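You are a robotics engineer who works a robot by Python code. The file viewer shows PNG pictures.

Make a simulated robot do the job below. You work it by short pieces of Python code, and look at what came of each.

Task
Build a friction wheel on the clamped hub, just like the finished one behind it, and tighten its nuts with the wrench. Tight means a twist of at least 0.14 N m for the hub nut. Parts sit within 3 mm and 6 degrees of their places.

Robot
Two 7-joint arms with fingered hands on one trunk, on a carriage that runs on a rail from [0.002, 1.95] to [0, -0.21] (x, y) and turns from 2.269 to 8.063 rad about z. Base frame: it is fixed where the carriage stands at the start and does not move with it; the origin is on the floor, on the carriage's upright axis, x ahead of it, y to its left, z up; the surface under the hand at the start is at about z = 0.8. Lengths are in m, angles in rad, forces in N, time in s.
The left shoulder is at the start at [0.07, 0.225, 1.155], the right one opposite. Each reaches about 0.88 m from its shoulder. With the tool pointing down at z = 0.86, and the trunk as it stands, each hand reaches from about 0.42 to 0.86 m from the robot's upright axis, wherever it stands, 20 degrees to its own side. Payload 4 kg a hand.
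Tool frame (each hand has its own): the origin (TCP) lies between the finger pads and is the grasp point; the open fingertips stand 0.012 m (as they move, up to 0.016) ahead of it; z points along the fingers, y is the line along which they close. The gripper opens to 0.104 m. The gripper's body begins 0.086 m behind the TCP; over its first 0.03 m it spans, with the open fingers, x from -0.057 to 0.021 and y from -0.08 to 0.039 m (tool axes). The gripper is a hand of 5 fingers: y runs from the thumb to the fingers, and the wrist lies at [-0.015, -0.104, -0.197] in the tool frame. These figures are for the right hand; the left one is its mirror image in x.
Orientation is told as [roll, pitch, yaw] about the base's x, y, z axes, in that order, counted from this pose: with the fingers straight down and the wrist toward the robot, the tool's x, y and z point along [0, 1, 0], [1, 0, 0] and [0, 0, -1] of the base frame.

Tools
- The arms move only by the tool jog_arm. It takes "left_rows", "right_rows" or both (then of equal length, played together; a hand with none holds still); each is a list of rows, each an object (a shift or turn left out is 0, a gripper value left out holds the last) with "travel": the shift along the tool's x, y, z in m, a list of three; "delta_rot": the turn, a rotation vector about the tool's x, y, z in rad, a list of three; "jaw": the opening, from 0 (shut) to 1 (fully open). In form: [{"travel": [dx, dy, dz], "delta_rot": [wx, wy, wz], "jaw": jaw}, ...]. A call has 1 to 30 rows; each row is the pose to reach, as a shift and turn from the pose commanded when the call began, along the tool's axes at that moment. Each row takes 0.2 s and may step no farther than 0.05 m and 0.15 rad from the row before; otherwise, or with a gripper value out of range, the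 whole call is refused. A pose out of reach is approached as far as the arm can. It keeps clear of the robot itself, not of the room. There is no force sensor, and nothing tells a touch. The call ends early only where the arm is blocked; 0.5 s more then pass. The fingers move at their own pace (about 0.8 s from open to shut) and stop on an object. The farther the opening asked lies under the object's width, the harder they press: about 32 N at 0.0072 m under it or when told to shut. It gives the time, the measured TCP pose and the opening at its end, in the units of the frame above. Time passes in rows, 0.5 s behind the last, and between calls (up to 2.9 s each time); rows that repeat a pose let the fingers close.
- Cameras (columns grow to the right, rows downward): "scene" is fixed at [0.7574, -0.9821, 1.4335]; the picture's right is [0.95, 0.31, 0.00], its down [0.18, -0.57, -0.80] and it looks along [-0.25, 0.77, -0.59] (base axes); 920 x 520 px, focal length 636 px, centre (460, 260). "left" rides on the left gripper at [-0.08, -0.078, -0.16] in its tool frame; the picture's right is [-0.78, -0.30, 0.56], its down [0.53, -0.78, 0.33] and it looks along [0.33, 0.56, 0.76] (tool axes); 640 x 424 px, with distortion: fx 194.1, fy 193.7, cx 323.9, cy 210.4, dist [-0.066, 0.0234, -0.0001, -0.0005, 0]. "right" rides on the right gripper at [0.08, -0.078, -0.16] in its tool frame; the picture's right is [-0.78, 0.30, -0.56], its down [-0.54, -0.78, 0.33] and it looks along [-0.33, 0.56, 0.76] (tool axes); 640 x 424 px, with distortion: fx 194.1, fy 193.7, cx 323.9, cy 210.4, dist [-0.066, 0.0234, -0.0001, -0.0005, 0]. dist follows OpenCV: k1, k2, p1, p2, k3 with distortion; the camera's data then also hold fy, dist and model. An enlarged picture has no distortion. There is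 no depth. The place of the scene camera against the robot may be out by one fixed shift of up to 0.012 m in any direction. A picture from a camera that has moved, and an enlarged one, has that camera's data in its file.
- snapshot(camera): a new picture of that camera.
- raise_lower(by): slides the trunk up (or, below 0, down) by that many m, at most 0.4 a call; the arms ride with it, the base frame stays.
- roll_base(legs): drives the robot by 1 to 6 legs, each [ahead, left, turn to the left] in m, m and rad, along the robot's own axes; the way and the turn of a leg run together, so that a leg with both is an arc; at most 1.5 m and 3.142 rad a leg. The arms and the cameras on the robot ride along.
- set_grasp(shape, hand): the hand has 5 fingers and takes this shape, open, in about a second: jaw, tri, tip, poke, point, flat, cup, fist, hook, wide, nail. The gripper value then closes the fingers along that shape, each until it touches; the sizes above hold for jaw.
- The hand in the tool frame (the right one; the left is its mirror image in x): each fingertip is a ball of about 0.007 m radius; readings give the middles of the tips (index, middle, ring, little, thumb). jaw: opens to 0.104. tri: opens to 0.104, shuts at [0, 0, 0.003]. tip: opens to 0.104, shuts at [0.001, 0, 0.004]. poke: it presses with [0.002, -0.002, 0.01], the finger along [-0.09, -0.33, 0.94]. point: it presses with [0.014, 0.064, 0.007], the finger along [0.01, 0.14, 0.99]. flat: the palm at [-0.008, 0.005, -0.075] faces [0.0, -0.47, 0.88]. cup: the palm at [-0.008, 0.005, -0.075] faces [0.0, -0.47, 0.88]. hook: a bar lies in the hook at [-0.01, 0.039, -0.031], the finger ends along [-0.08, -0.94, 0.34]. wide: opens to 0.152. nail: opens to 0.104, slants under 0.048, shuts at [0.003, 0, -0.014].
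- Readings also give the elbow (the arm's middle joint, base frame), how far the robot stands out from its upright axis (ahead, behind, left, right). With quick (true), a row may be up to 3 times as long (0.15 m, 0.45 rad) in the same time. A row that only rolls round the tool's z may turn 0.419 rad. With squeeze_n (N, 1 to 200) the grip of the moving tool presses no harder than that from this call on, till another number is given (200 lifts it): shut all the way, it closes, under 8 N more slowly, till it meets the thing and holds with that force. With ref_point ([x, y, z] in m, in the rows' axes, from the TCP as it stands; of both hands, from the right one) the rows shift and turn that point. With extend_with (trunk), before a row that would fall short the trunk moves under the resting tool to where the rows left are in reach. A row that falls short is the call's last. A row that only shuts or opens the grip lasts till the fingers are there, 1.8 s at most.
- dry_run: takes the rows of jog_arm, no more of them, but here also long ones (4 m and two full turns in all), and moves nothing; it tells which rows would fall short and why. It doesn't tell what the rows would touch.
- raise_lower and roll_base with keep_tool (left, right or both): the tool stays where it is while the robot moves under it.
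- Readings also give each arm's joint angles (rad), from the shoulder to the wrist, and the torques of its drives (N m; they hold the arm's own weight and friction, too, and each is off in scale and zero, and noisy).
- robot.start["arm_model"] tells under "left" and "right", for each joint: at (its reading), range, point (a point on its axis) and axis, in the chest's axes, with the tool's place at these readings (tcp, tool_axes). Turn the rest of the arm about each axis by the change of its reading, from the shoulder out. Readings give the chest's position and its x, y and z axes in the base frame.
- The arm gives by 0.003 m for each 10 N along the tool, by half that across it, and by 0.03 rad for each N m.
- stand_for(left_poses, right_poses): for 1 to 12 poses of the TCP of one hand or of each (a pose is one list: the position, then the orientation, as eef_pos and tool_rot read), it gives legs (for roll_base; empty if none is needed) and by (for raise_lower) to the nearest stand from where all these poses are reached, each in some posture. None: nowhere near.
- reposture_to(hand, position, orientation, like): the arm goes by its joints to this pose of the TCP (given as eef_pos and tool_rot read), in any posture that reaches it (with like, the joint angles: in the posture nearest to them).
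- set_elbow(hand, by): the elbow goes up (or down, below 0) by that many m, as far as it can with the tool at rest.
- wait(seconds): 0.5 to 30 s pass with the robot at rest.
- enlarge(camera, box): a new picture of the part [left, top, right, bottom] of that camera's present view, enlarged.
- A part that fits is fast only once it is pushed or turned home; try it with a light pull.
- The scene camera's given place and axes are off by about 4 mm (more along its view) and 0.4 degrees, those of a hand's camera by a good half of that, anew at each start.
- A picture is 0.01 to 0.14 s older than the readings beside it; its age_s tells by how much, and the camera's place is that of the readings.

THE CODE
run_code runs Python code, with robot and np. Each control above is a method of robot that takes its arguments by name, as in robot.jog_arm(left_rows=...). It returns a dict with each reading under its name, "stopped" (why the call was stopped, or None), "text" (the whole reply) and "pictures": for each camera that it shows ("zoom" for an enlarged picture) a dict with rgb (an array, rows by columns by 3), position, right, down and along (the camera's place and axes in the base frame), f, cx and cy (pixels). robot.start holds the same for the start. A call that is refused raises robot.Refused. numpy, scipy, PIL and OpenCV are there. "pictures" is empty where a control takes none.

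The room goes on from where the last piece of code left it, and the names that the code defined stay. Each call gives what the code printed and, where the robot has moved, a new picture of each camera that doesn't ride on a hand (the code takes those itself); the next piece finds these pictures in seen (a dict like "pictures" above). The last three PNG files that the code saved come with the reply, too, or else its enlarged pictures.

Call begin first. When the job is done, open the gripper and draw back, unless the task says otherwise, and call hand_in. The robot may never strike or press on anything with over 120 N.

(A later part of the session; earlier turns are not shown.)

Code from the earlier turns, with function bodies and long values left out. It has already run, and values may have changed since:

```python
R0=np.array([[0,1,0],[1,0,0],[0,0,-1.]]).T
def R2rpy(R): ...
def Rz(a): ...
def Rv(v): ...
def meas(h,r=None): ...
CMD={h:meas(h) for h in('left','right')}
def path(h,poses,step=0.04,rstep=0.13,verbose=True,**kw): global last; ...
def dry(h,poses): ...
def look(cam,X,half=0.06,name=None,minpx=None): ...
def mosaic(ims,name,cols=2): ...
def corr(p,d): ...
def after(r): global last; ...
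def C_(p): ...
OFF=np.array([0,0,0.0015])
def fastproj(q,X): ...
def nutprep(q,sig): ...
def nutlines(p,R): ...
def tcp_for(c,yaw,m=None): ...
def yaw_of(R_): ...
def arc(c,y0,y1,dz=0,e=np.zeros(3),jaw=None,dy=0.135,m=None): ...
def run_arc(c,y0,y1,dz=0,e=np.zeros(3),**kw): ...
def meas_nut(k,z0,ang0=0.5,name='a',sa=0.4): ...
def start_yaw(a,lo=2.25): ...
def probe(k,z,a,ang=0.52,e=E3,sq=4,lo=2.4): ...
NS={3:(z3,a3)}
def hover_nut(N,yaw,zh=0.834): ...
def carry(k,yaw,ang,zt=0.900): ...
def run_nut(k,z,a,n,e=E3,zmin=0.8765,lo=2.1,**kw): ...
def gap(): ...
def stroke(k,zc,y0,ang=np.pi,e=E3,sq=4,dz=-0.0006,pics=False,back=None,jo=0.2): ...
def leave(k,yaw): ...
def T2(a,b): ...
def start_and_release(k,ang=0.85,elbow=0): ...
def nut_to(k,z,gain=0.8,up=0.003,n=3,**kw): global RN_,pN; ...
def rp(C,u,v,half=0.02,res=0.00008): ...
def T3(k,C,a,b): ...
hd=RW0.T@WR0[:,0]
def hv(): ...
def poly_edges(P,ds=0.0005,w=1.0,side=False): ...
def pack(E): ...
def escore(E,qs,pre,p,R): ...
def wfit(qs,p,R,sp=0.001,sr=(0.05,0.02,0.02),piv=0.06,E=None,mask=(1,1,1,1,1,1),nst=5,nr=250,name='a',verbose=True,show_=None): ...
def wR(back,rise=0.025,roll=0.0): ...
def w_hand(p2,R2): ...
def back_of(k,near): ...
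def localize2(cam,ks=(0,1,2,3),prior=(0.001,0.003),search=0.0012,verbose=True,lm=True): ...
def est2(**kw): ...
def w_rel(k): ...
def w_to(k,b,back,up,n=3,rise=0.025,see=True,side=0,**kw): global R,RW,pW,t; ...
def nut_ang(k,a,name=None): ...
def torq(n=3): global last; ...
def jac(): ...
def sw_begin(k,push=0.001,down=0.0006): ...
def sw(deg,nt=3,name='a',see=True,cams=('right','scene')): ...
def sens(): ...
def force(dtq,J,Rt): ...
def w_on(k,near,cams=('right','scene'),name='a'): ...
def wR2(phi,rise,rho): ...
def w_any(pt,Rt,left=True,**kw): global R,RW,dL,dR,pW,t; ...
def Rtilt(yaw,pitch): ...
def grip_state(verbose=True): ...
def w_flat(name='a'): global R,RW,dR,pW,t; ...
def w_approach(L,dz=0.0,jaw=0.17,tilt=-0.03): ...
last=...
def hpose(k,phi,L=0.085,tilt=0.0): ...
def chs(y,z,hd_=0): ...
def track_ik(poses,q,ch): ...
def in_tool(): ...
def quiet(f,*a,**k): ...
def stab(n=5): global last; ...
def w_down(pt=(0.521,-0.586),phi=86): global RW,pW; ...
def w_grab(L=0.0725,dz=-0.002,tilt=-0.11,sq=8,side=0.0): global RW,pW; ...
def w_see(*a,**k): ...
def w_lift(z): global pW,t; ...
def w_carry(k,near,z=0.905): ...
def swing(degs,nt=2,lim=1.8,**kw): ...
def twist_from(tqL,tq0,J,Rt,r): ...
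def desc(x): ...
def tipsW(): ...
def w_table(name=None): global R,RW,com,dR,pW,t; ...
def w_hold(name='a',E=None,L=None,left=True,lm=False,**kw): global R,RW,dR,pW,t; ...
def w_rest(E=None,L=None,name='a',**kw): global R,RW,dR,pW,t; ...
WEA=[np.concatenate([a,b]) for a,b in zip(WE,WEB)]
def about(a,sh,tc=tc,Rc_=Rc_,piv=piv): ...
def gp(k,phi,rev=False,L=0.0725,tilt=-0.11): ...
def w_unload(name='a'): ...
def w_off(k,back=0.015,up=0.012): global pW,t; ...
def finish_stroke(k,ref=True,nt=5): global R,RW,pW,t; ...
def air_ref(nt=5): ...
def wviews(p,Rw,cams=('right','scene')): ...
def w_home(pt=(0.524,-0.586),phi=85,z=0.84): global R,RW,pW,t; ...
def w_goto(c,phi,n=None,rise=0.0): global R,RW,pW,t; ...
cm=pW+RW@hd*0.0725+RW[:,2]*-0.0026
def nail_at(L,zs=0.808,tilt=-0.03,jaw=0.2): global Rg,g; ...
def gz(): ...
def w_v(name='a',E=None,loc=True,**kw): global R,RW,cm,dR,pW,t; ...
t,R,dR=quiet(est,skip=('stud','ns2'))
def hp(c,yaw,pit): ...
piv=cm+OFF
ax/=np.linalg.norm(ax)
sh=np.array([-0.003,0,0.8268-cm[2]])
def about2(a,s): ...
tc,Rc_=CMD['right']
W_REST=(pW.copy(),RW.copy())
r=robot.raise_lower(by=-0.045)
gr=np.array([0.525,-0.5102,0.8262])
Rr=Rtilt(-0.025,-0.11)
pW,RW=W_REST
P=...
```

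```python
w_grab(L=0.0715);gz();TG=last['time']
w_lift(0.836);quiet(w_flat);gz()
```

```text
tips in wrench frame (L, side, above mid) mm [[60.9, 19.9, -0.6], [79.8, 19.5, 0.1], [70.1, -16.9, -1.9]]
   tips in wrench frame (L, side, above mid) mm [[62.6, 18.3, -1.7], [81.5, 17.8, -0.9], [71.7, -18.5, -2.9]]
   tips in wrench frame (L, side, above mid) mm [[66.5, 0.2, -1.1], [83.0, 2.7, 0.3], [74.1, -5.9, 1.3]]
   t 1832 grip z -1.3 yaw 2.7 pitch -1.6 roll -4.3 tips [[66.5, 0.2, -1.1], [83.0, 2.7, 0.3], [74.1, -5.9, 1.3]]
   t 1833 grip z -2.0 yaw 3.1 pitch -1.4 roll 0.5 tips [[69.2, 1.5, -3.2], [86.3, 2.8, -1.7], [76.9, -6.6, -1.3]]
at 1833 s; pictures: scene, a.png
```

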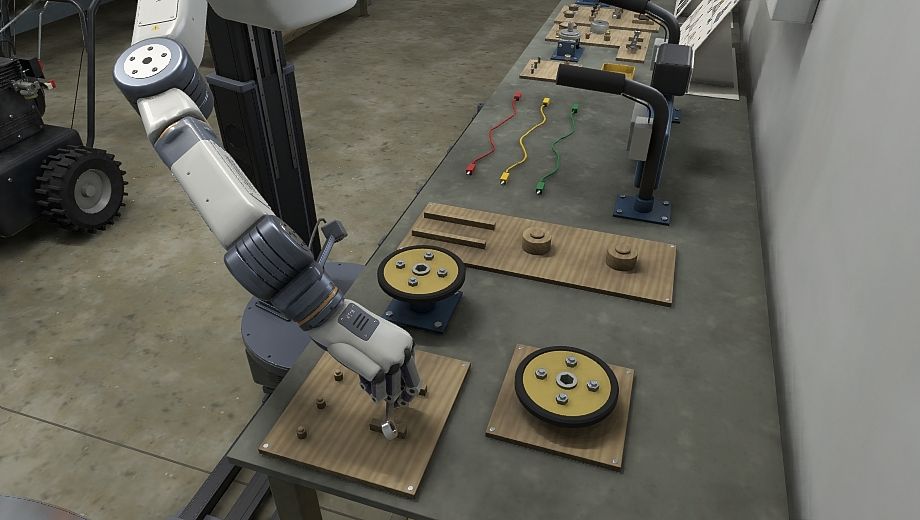

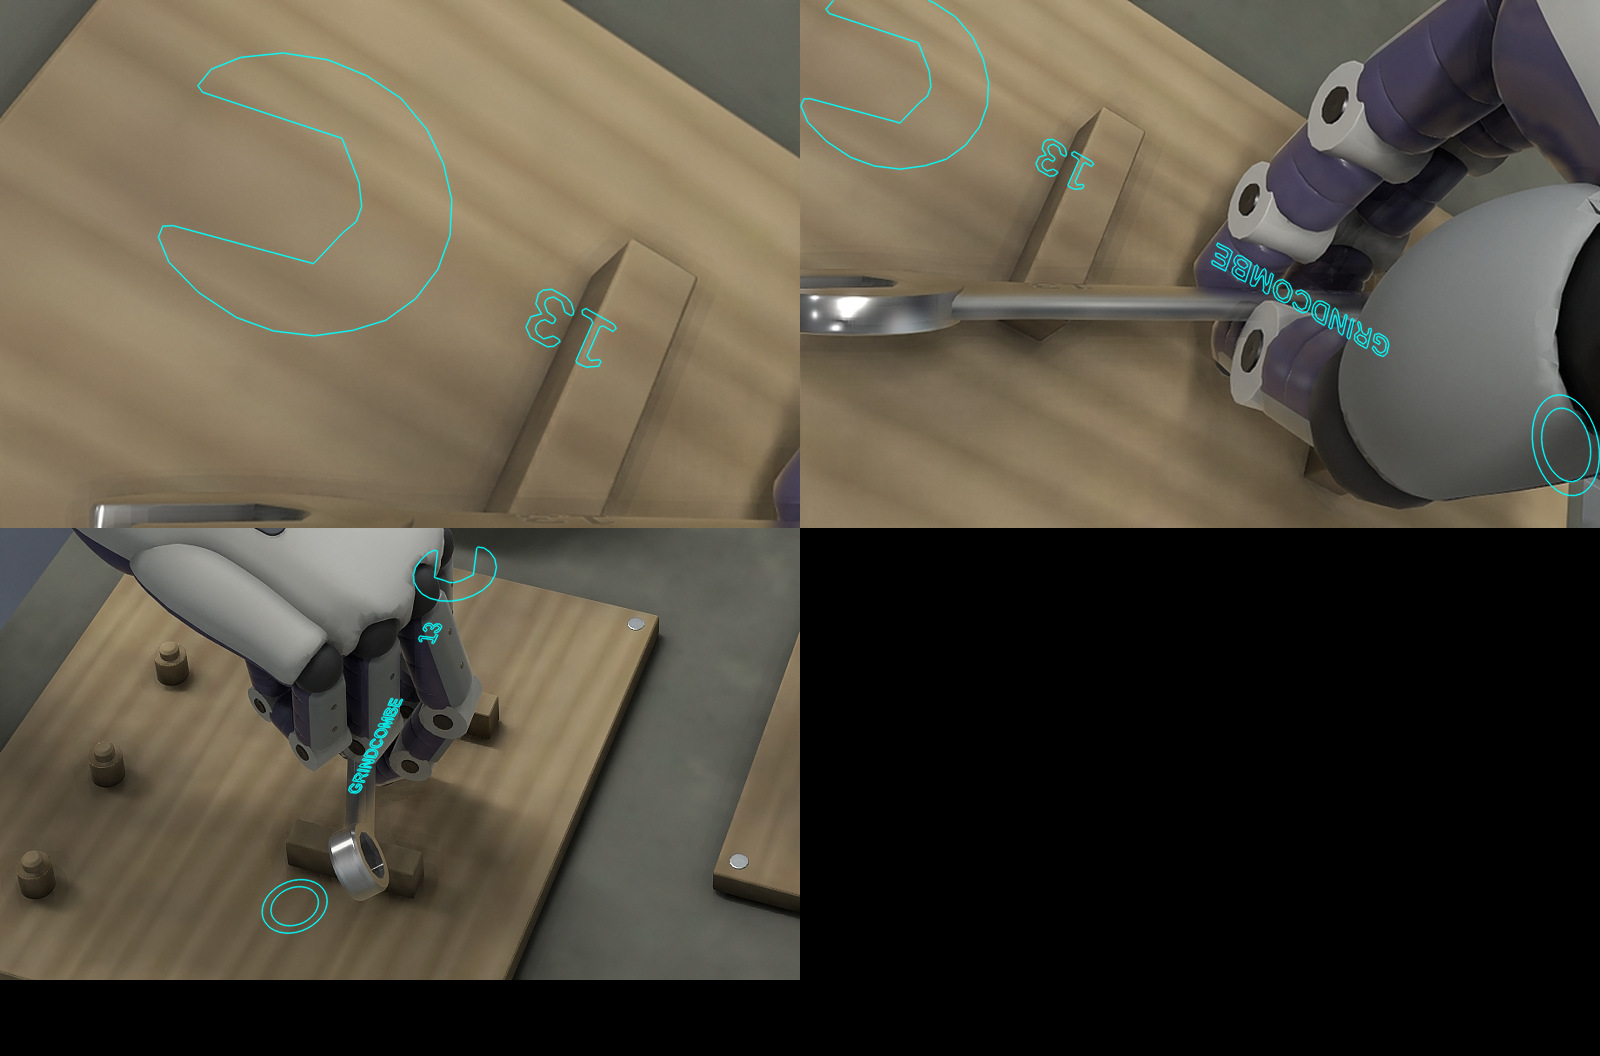

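```python
print(last['right_fingertips'],last['right_opening'])
dL=quiet(localize2,'left',prior=(0.003,0.006),search=0.003)
c=np.array([0.525,-0.51,0.84])
qs=[C_(look('scene',c,0.07)),corr(look('right',c+[0,0.04,0],0.065),dR),corr(look('left',c,0.08),dL)]
mosaic(qs,'b')
T=tipsW();c0=(T[:2].mean(0)+T[4])/2+[0,0,0.01]
best=None
for ph in (-80,-72,-65):
  for rho in (-100,-80,-60):
    Rt=wR2(np.radians(ph),0,np.radians(rho));pt=c0-Rt@hd*0.0715+Rt[:,2]*0.0026
    p_,R_=wfit(qs,pt,Rt,E=WEA,name=None,verbose=False,sp=0.003,sr=(0.15,0.08,0.06),piv=0.0725,nr=1500,nst=4)
    s=escore(WEA,qs,[nutprep(q,1.0) for q in qs],p_,R_)
    if best is None or s>best[0]: best=(s,p_,R_)
print(best[0]);pW,RW=best[1:];w_v(E=WEA,loc=False,sr=(0.05,0.02,0.02))
```

```text
[[0.0084, 0.0037, 0.0037], [-0.0087, 0.0059, 0.0026], [-0.0256, -0.0046, -0.0623], [-0.0361, -0.0063, -0.0681], [0.0002, -0.004, 0.002]] 0.0009
1.9682786993674868
t 1833 jaw [ 0.4964 -0.4452  0.8285] com [ 0.522  -0.5123  0.8384] phi -67.2 rise 8.8 rho -63.4 tips [[-7.0, 11.1, 6.1], [9.5, 9.9, 1.0], [-2.6, 6.3, -3.2]]
at 1833 s; pictures: b.png, a.png
```

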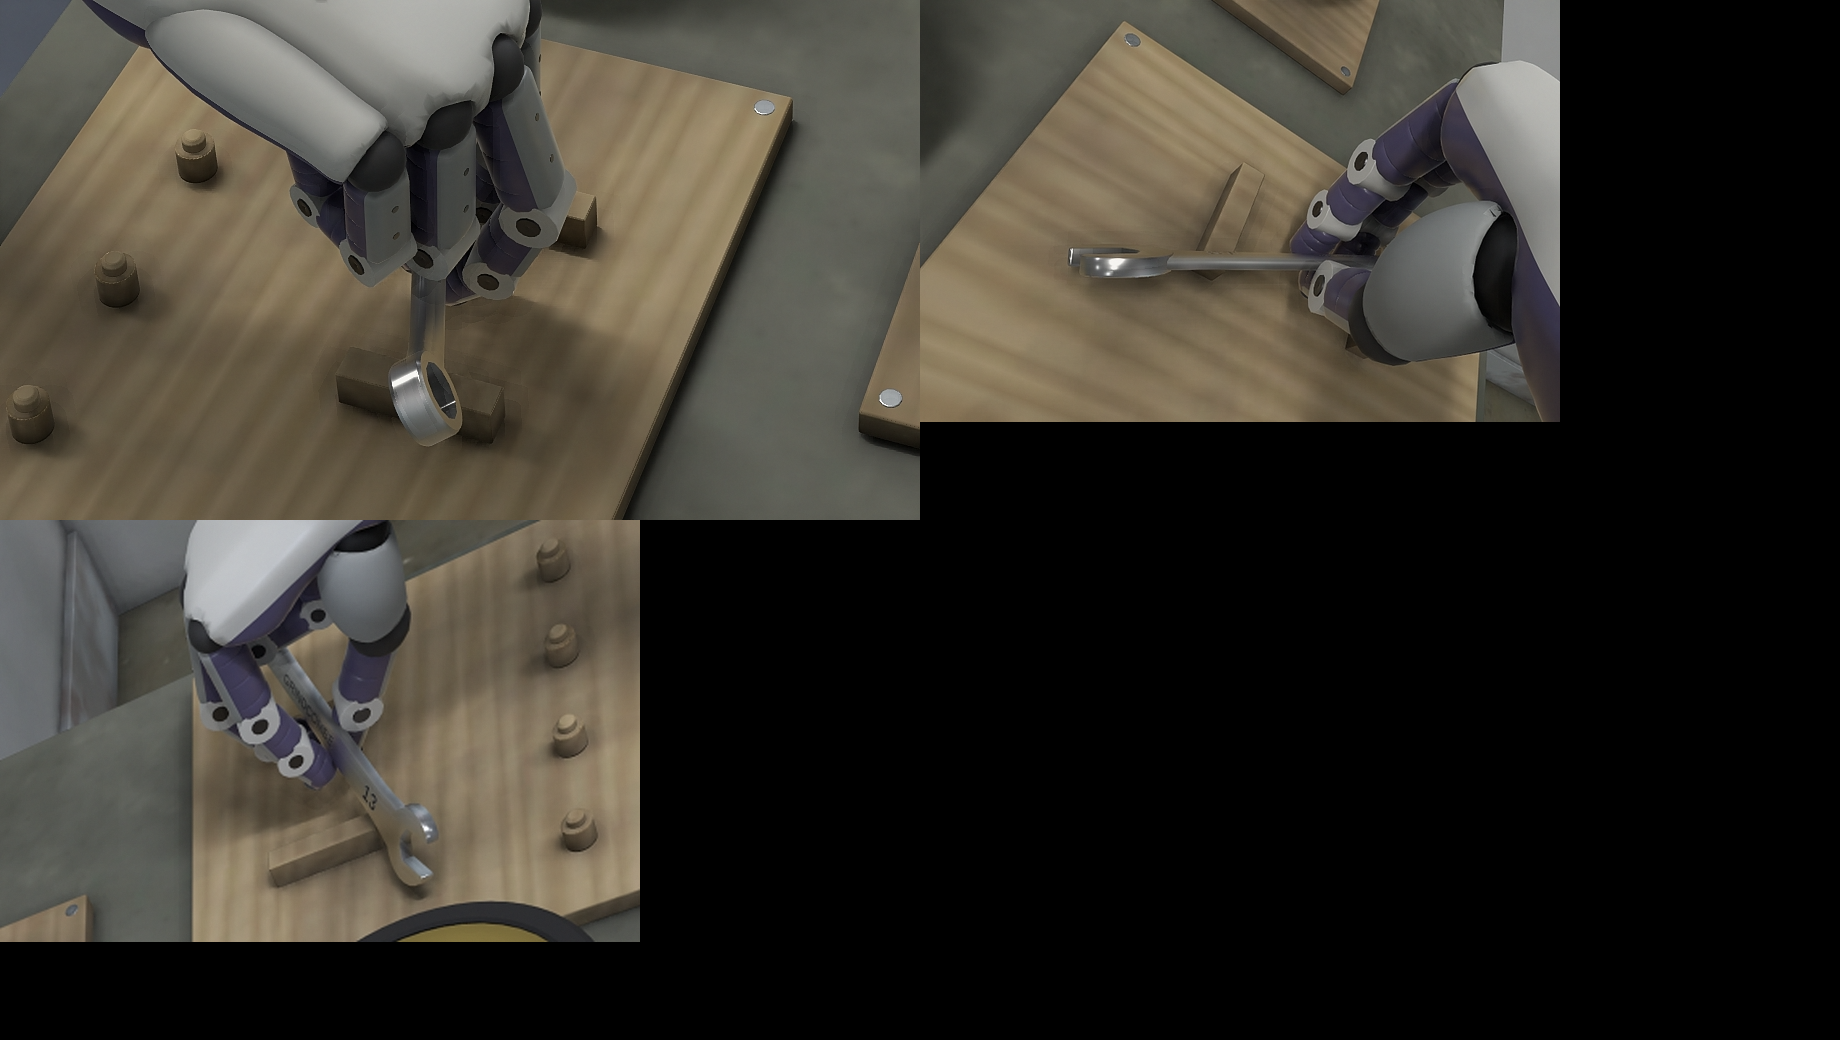

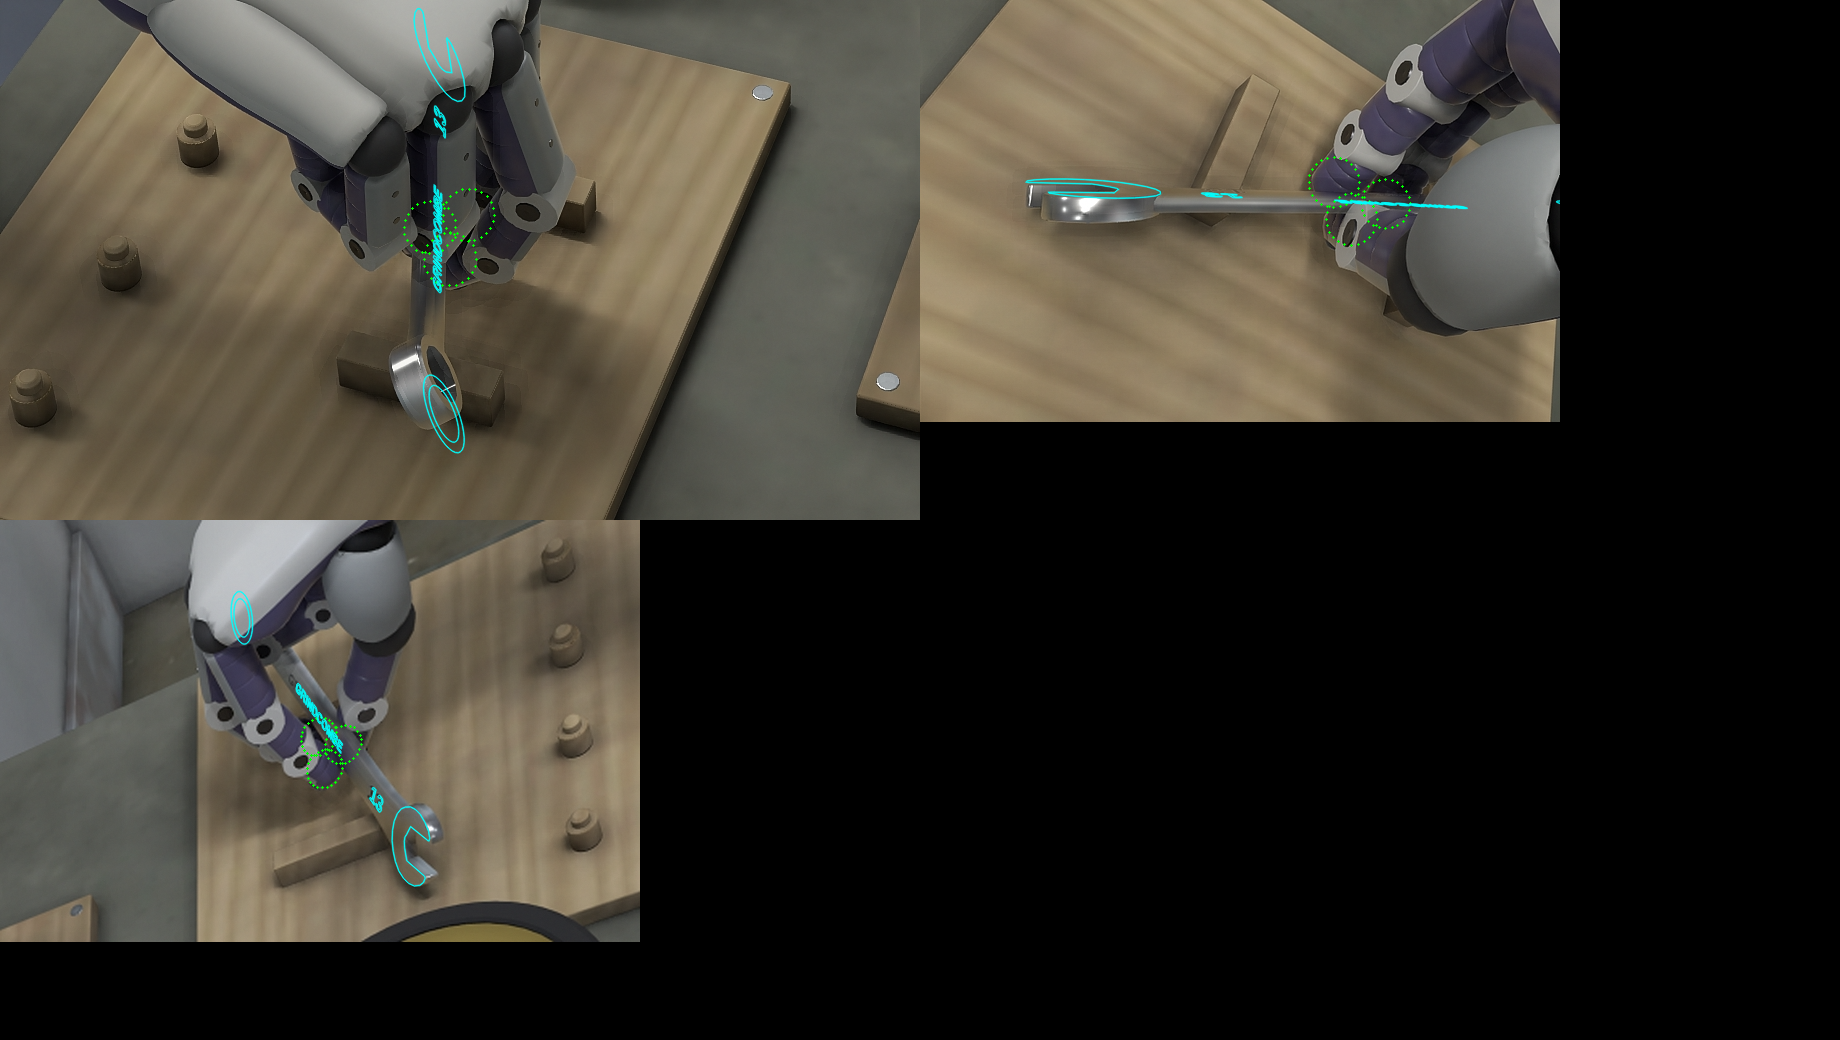

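```python
tc,Rc_=CMD['right'];piv=cm+OFF;D=Rz(-0.38);sh=np.array([0.008,0,0.008])
path('right',[(tc+[0,0,0.008],Rc_,None,3),(piv+D@(tc-piv)+sh,D@Rc_,None,8)])
pW=cm+D@(pW-cm)+sh;RW=D@RW;w_v(E=WEA,sr=(0.2,0.08,0.1),sp=0.003,nr=4000,nst=10)
```

```text
right t 1835.8 p [ 0.5324 -0.5119  0.8439] rpy [ 0.003 -0.11  -0.396] open 0.0002 err mm [-0.8 -0.4  0.5] er [ 0.003 -0.001  0.006] q [1.018, 0.922, -1.269, 0.852, 1.347, -0.489, 0.105] 
t 1836 jaw [ 0.5162 -0.4433  0.8315] com [ 0.53   -0.5124  0.8486] phi -76.8 rise 14.4 rho -67.6 tips [[-6.0, 10.4, 6.5], [9.1, 10.3, -1.7], [-1.5, 7.4, -0.9]]
at 1836 s; pictures: scene, a.png
```

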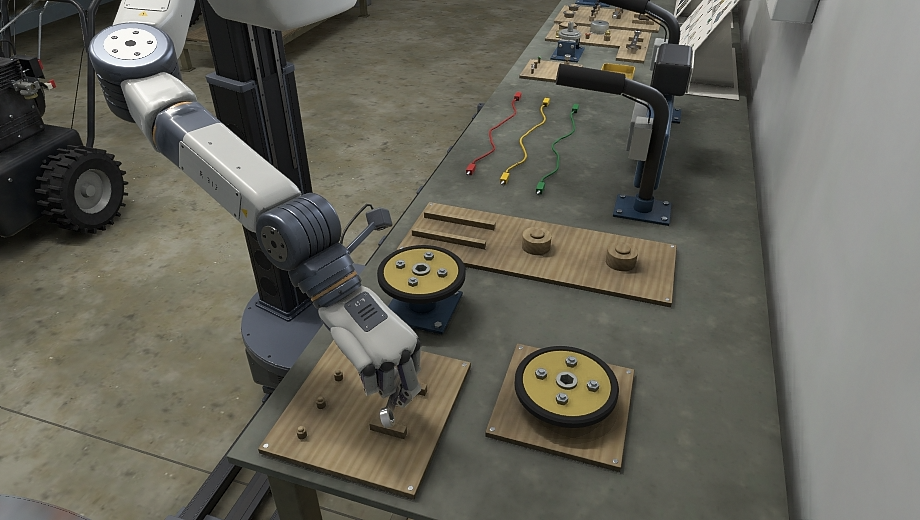

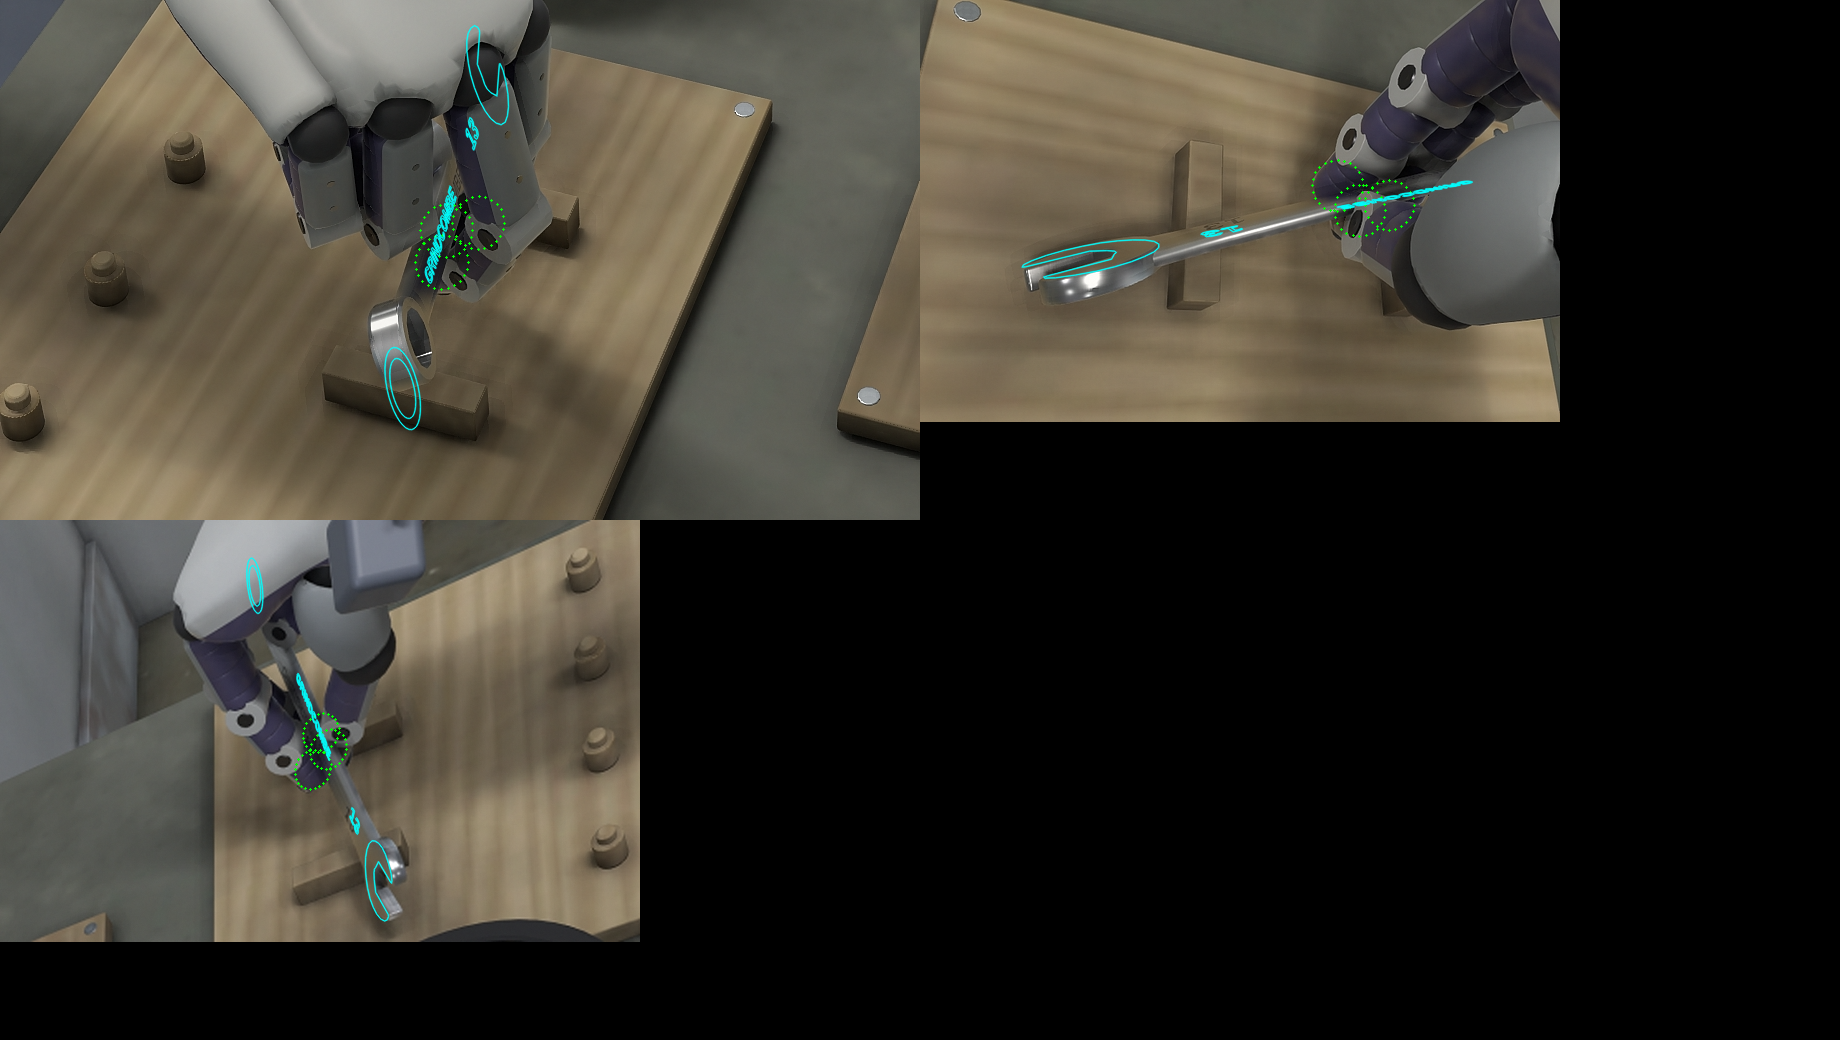

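```python
tc,Rc_=CMD['right'];T=tipsW();m=T[[0,1,4]].mean(0);piv=m+OFF;D=Rz(-0.08);sh=np.array([0.003,0.001,0.8162-T[[0,1,4],2].min()]);print(T[[0,1,4]],sh)
path('right',[(piv+D@(tc-piv)+sh*[1,1,0.3],D@Rc_,None,4),(piv+D@(tc-piv)+sh,D@Rc_,None,7)])
RW=wR2(np.radians(-80),0,np.radians(-65));pW=np.array([0.533,-0.511,0.8262])-RW@hd*0.0725+RW[:,2]*0.0026
w_v(E=WEA,sr=(0.2,0.04,0.1),sp=0.003,nr=4000,nst=10)
```

```text
[[ 0.5388 -0.5062  0.8402]
 [ 0.5349 -0.5229  0.841 ]
 [ 0.532  -0.5123  0.8412]] [ 0.003  0.001 -0.024]
right t 1838.3 p [ 0.5353 -0.5105  0.8197] rpy [ 0.005 -0.112 -0.481] open 0.0002 err mm [-1.1 -0.1  0.2] er [ 0.003 -0.004  0.001] q [1.016, 0.88, -1.335, 0.812, 1.229, -0.443, 0.312] 
t 1838 jaw [ 0.531  -0.4394  0.8248] com [ 0.5364 -0.5117  0.8261] phi -83.8 rise 1.9 rho -64.5 tips [[-6.2, 11.4, 0.4], [10.1, 8.6, -3.7], [-1.6, 7.1, -5.1]]
at 1838 s; pictures: scene, a.png
```

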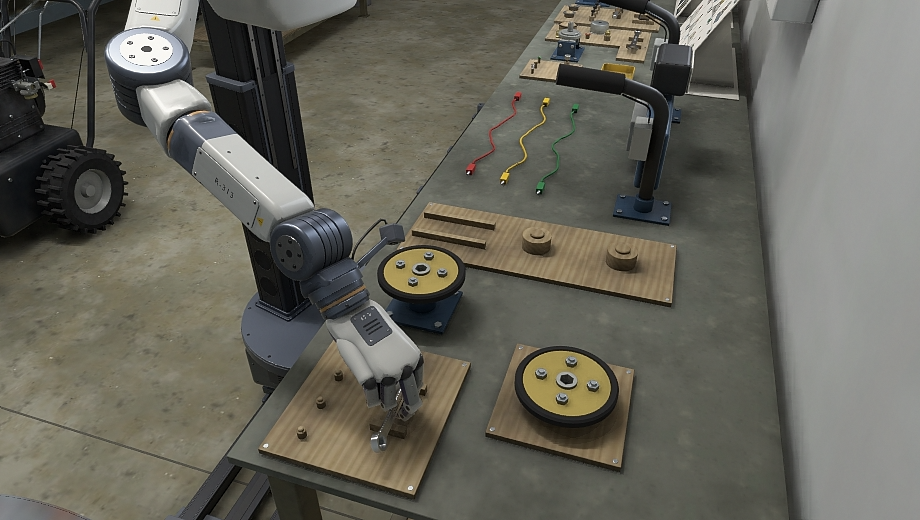

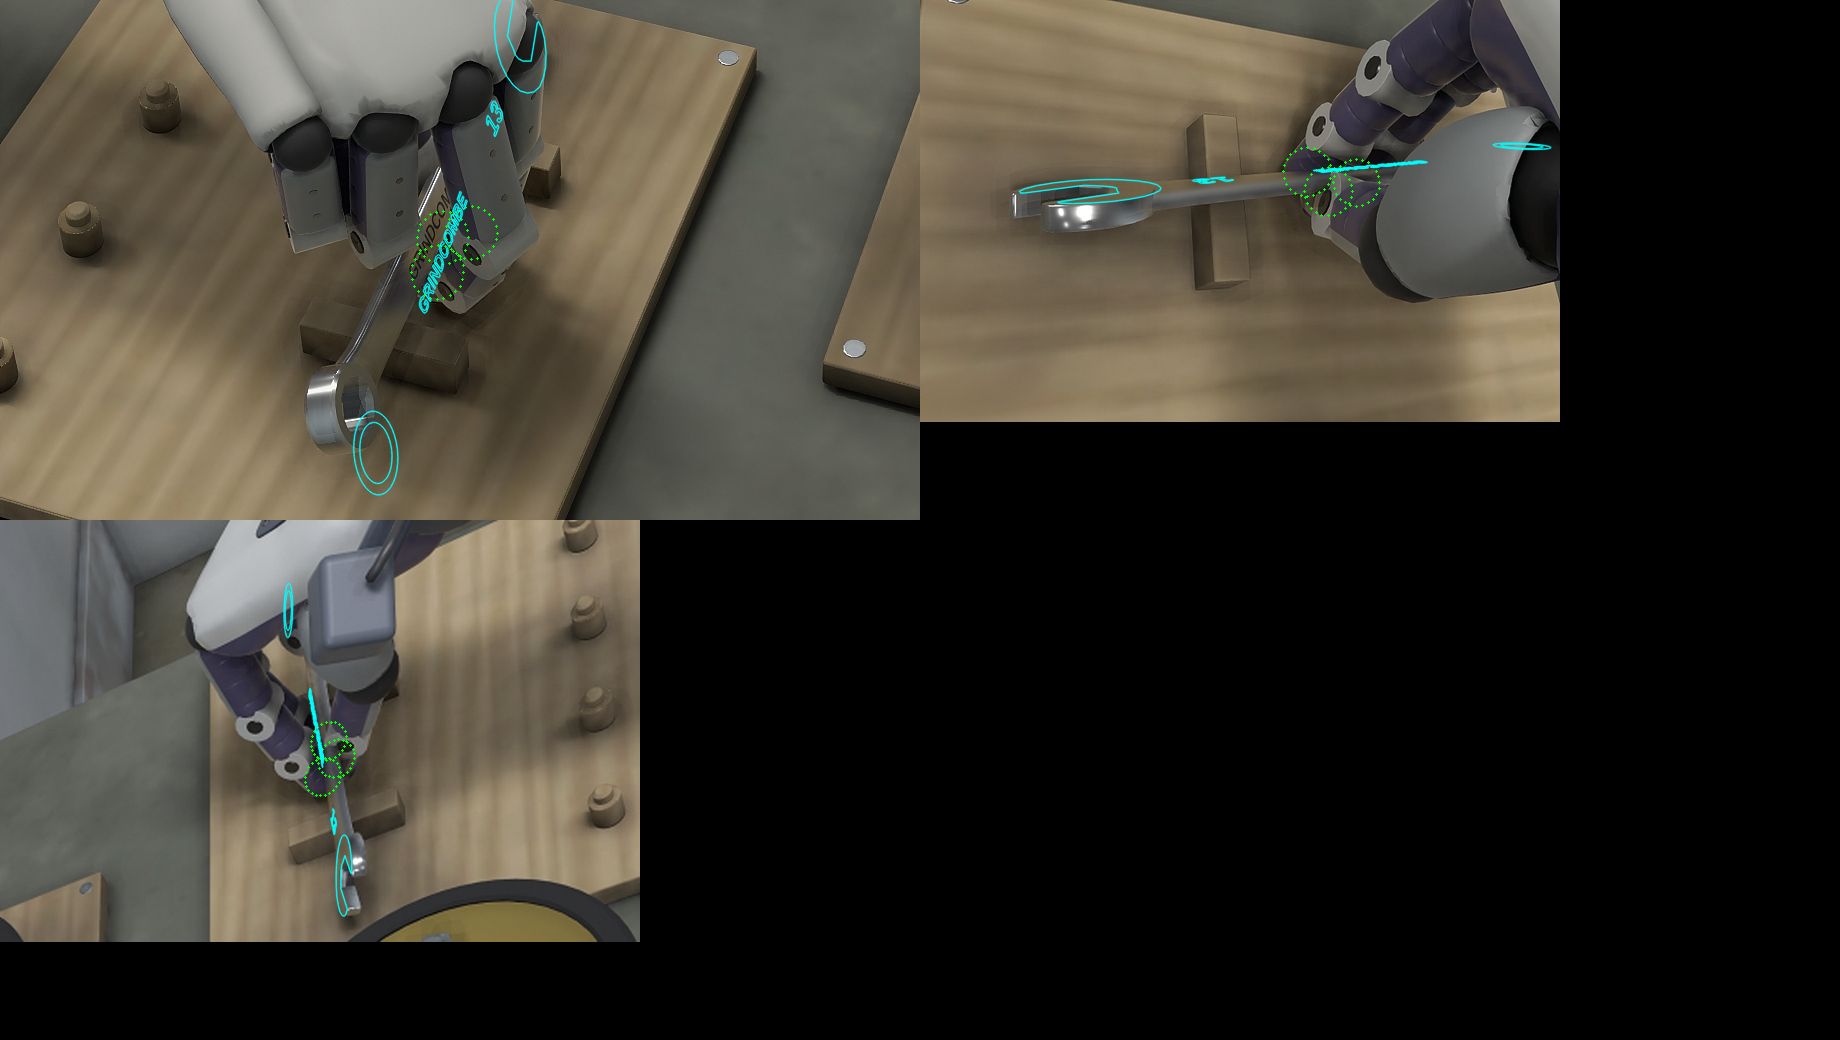

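```python
tc,Rc_=CMD['right'];m=tipsW()[[0,1,4]].mean(0);piv=m+OFF
def ab(a,s): D=Rz(a);return piv+D@(tc-piv)+s,D@Rc_
path('right',[(*ab(0,[0,0,0]),0.05,2),(*ab(0.05,[-0.001,0,0]),0.09,2),(*ab(0.12,[-0.002,0,0.0005]),0.14,2),(*ab(0.22,[-0.004,0,0.001]),0.2,2),(*ab(0.33,[-0.005,0,0.0015]),0.26,2)])
RW=wR2(np.radians(-86),0,0);pW=np.array([0.524,-0.44,0.8249]);w_v(sr=(0.1,0.02,0.06),sp=0.003,nr=3000)
```

```text
right t 1841.2 p [ 0.5315 -0.509   0.8239] rpy [ 0.006 -0.105 -0.152] open 0.0298 err mm [0.8 2.  2.9] er [ 0.007  0.004 -0.   ] q [0.956, 0.824, -1.072, 0.614, 1.775, -0.593, -0.661] 
t 1841 jaw [ 0.5406 -0.4356  0.8291] com [ 0.5323 -0.5075  0.8237] phi -96.6 rise -2.3 rho -0.2 tips [[-5.9, 20.3, -3.0], [11.7, 20.5, -2.8], [0.3, -26.4, -6.2]]
at 1841 s; pictures: scene, a.png
```

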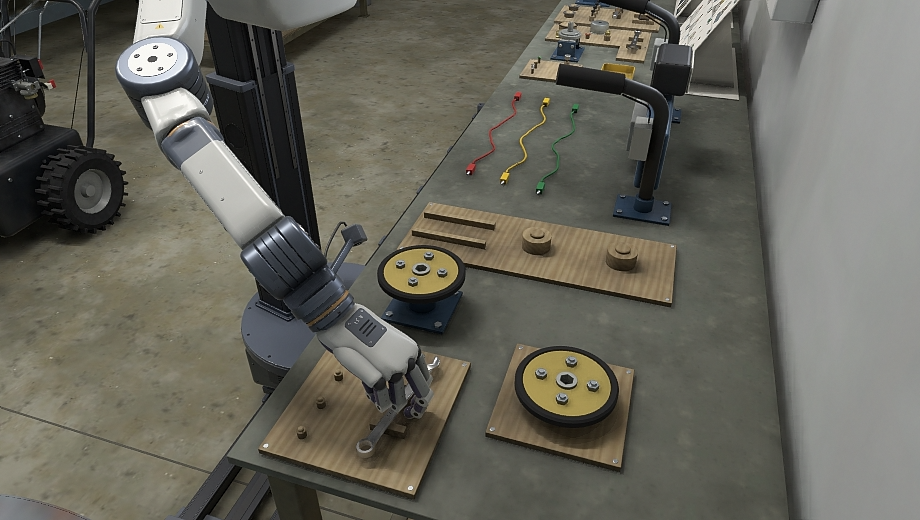

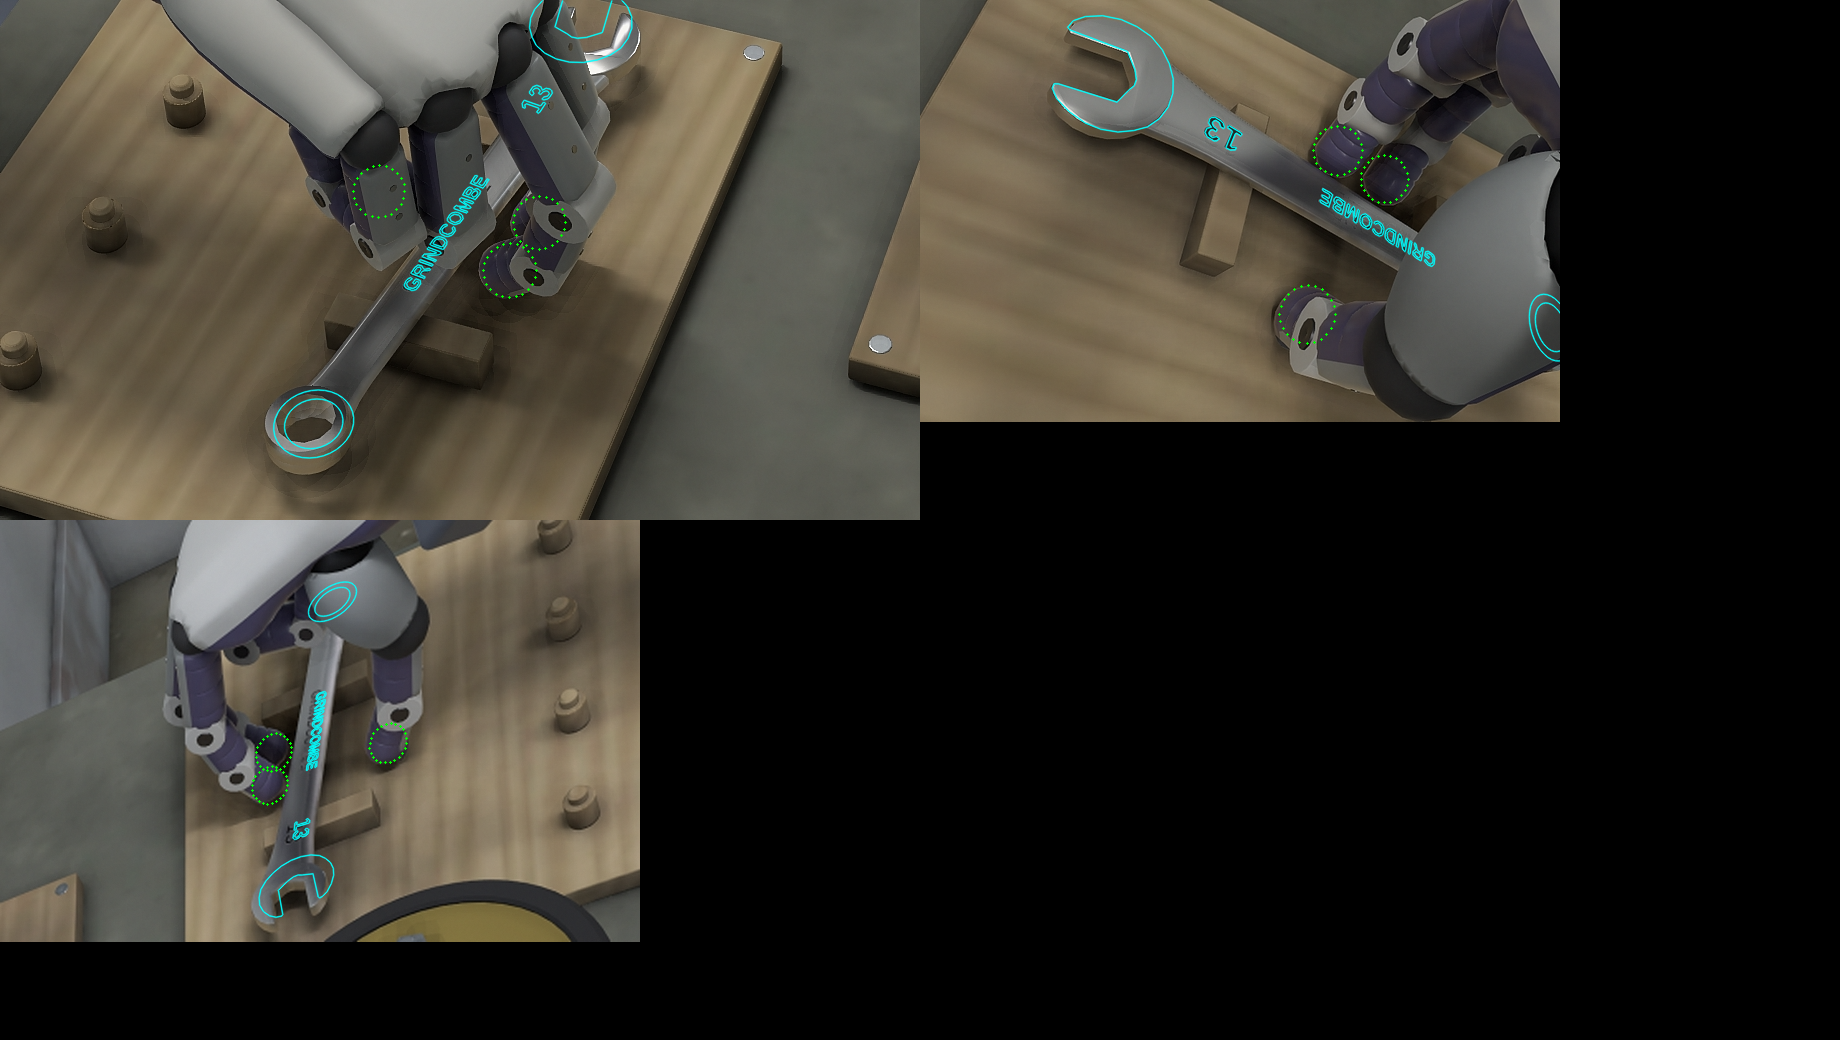

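```python
tc,Rc_=CMD['right'];path('right',[(tc+[0.002,0,0.03],Rc_,0.24,4)],verbose=False)
RW=wR2(np.radians(-98),0,0);pW=np.array([0.544,-0.436,0.8249]);w_v(None,sr=(0.02,0.01,0.04),sp=0.002,nr=3000);w_flat()
def w_grab(L=0.0715,dz=-0.0015,tilt=-0.10,sq=7):
    global pW,RW
    for it in range(4):
        hw=RW@hd;phi=np.arctan2(hw[1],hw[0]);Rg=Rtilt(phi+np.pi/2,tilt)
        c=np.r_[(pW+hw*L)[:2],(pW+hw*L)[2]*0.5+0.8249*0.5-0.0026+dz];tc,Rc_=CMD['right']
        g=c-Rg@np.array([-0.0004,-0.001,0.0037])+(tc-t)
        P=[(g+[0,0,0.002],Rg,None,3),(g,Rg,None,2)]
        if tc[2]>g[2]+0.006: P=[(np.r_[g[:2],tc[2]],Rg,0.2,3)]+P
        path('right',P,verbose=False);quiet(w_flat);gz()
        z=(R.T@(pW+RW@hd*L-t))[2]
        if abs(z-(0.0011+dz))<0.00045 and abs(grip_state(False)[2,0]-L)<0.002: break
    tc,Rc_=CMD['right'];path('right',[(tc,Rc_,0.15,2),(tc,Rc_,0.0,1),(tc,Rc_,None,2)],squeeze_n=sq,verbose=False)
    quiet(w_flat);gz();print('opening',last['right_opening'])
w_grab()
```

```text
t 1842 jaw [ 0.5431 -0.4364  0.8251] com [ 0.5329 -0.5082  0.8225] phi -98.1 rise 0.0 rho 0.9 tips [[-5.0, 19.9, 23.0], [13.6, 20.4, 23.5], [4.3, -19.0, 20.6]]
right loc ns1:0.6 ns3:0.3 fs0:0.2 fs1:1.6 fs3:0.7 d [-0.3  1.8  0.4  3.2  0.8  1.5]
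  true-cmd mm [-0.1 -1.1 -1.4] rot [-0.001 -0.004 -0.001]  true-read [-0.6 -0.3 -0.3]
wrench [ 0.5432 -0.4363  0.8249] jaw back -83.6 handle rise 0.1 roll 1.0 score 4.05
   tips in wrench frame (L, side, above mid) mm [[67.6, 19.9, 23.1], [86.2, 20.5, 23.5], [76.9, -19.0, 20.7]]
   t 1844 grip z 1.1 yaw 0.1 pitch 0.4 roll -4.9 tips [[61.7, 18.6, 1.3], [79.0, 19.3, 1.7], [70.0, -17.6, -0.4]]
   t 1846 grip z -0.4 yaw 0.1 pitch 0.4 roll -4.6 tips [[63.2, 18.6, -0.3], [80.5, 19.3, 0.2], [71.5, -17.6, -1.8]]
   t 1848 grip z -0.8 yaw -3.3 pitch 0.8 roll -4.9 tips [[63.2, 14.5, 0.2], [79.0, 14.4, -0.2], [71.7, -11.1, -0.8]]
opening 0.0172
at 1848 s; pictures: scene, a.png
```

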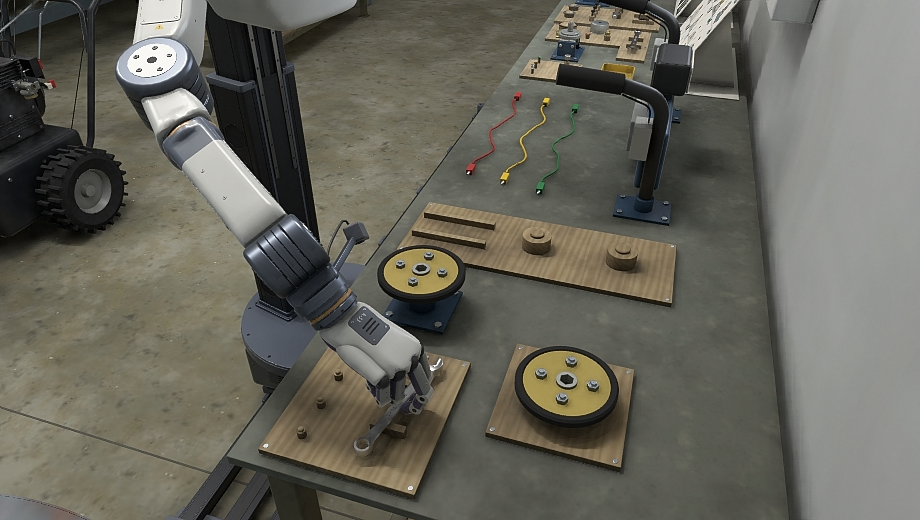

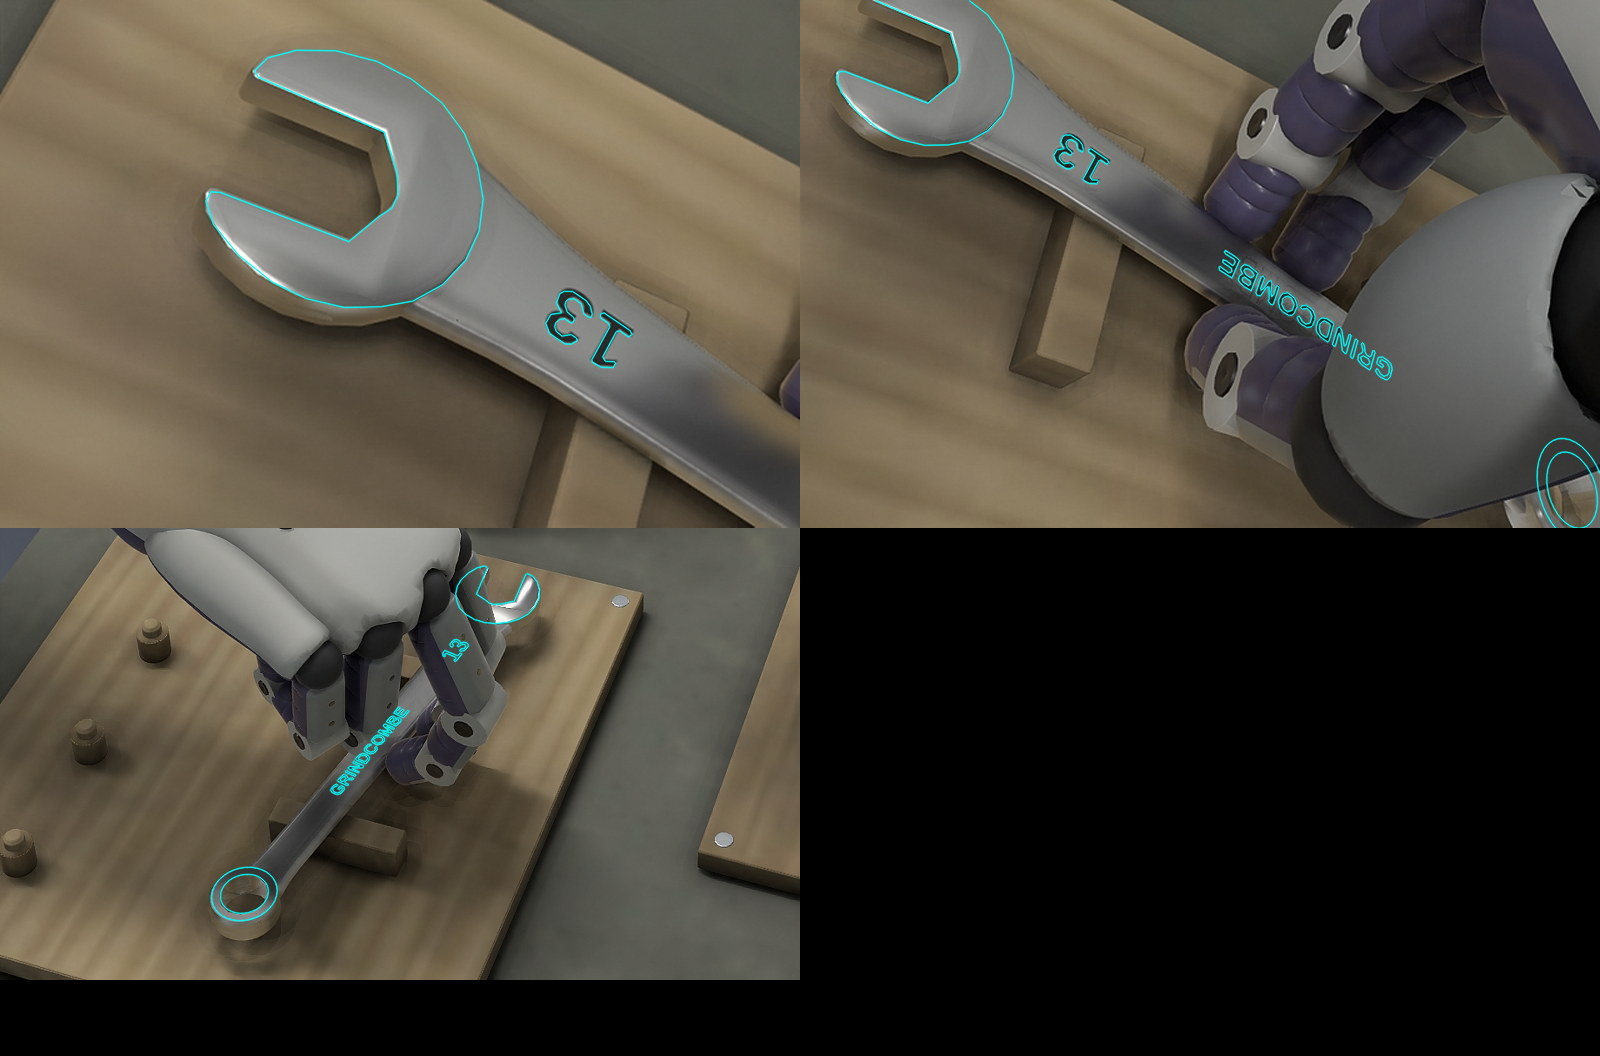

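```python
print(last['right_fingertips'])
tc,Rc_=CMD['right'];path('right',[(tc,Rc_,0.0,2)],squeeze_n=8,verbose=False);TG=last['time'];print(last['right_fingertips'],last['right_opening'])
w_lift(0.831);quiet(w_flat);gz()
after(robot.wait(seconds=2));quiet(w_flat);gz();print(last['right_fingertips'],last['right_opening'])
```

```text
[[0.0077, 0.015, 0.0029], [-0.0081, 0.0139, 0.0031], [-0.025, -0.0045, -0.0651], [-0.0365, -0.006, -0.0701], [0.0007, -0.0111, 0.0016]]
[[0.0083, 0.0142, 0.0034], [-0.0092, 0.0131, 0.0028], [-0.0238, -0.0044, -0.0659], [-0.0376, -0.0049, -0.0696], [0.0007, -0.0111, 0.0016]] 0.0163
   t 1849 grip z -0.5 yaw -3.3 pitch -0.7 roll -5.0 tips [[62.7, 13.9, -0.2], [80.2, 13.8, 0.6], [71.7, -11.0, -0.5]]
   t 1851 grip z -0.4 yaw -2.6 pitch -0.5 roll -4.3 tips [[62.6, 14.2, -0.2], [80.2, 13.8, 0.5], [72.4, -9.9, -1.0]]
[[0.0083, 0.0142, 0.0034], [-0.0092, 0.0131, 0.0028], [-0.0238, -0.0044, -0.0659], [-0.0376, -0.0049, -0.0696], [-0.0004, -0.0103, 0.0025]] 0.0154
at 1851 s; pictures: scene, a.png
```

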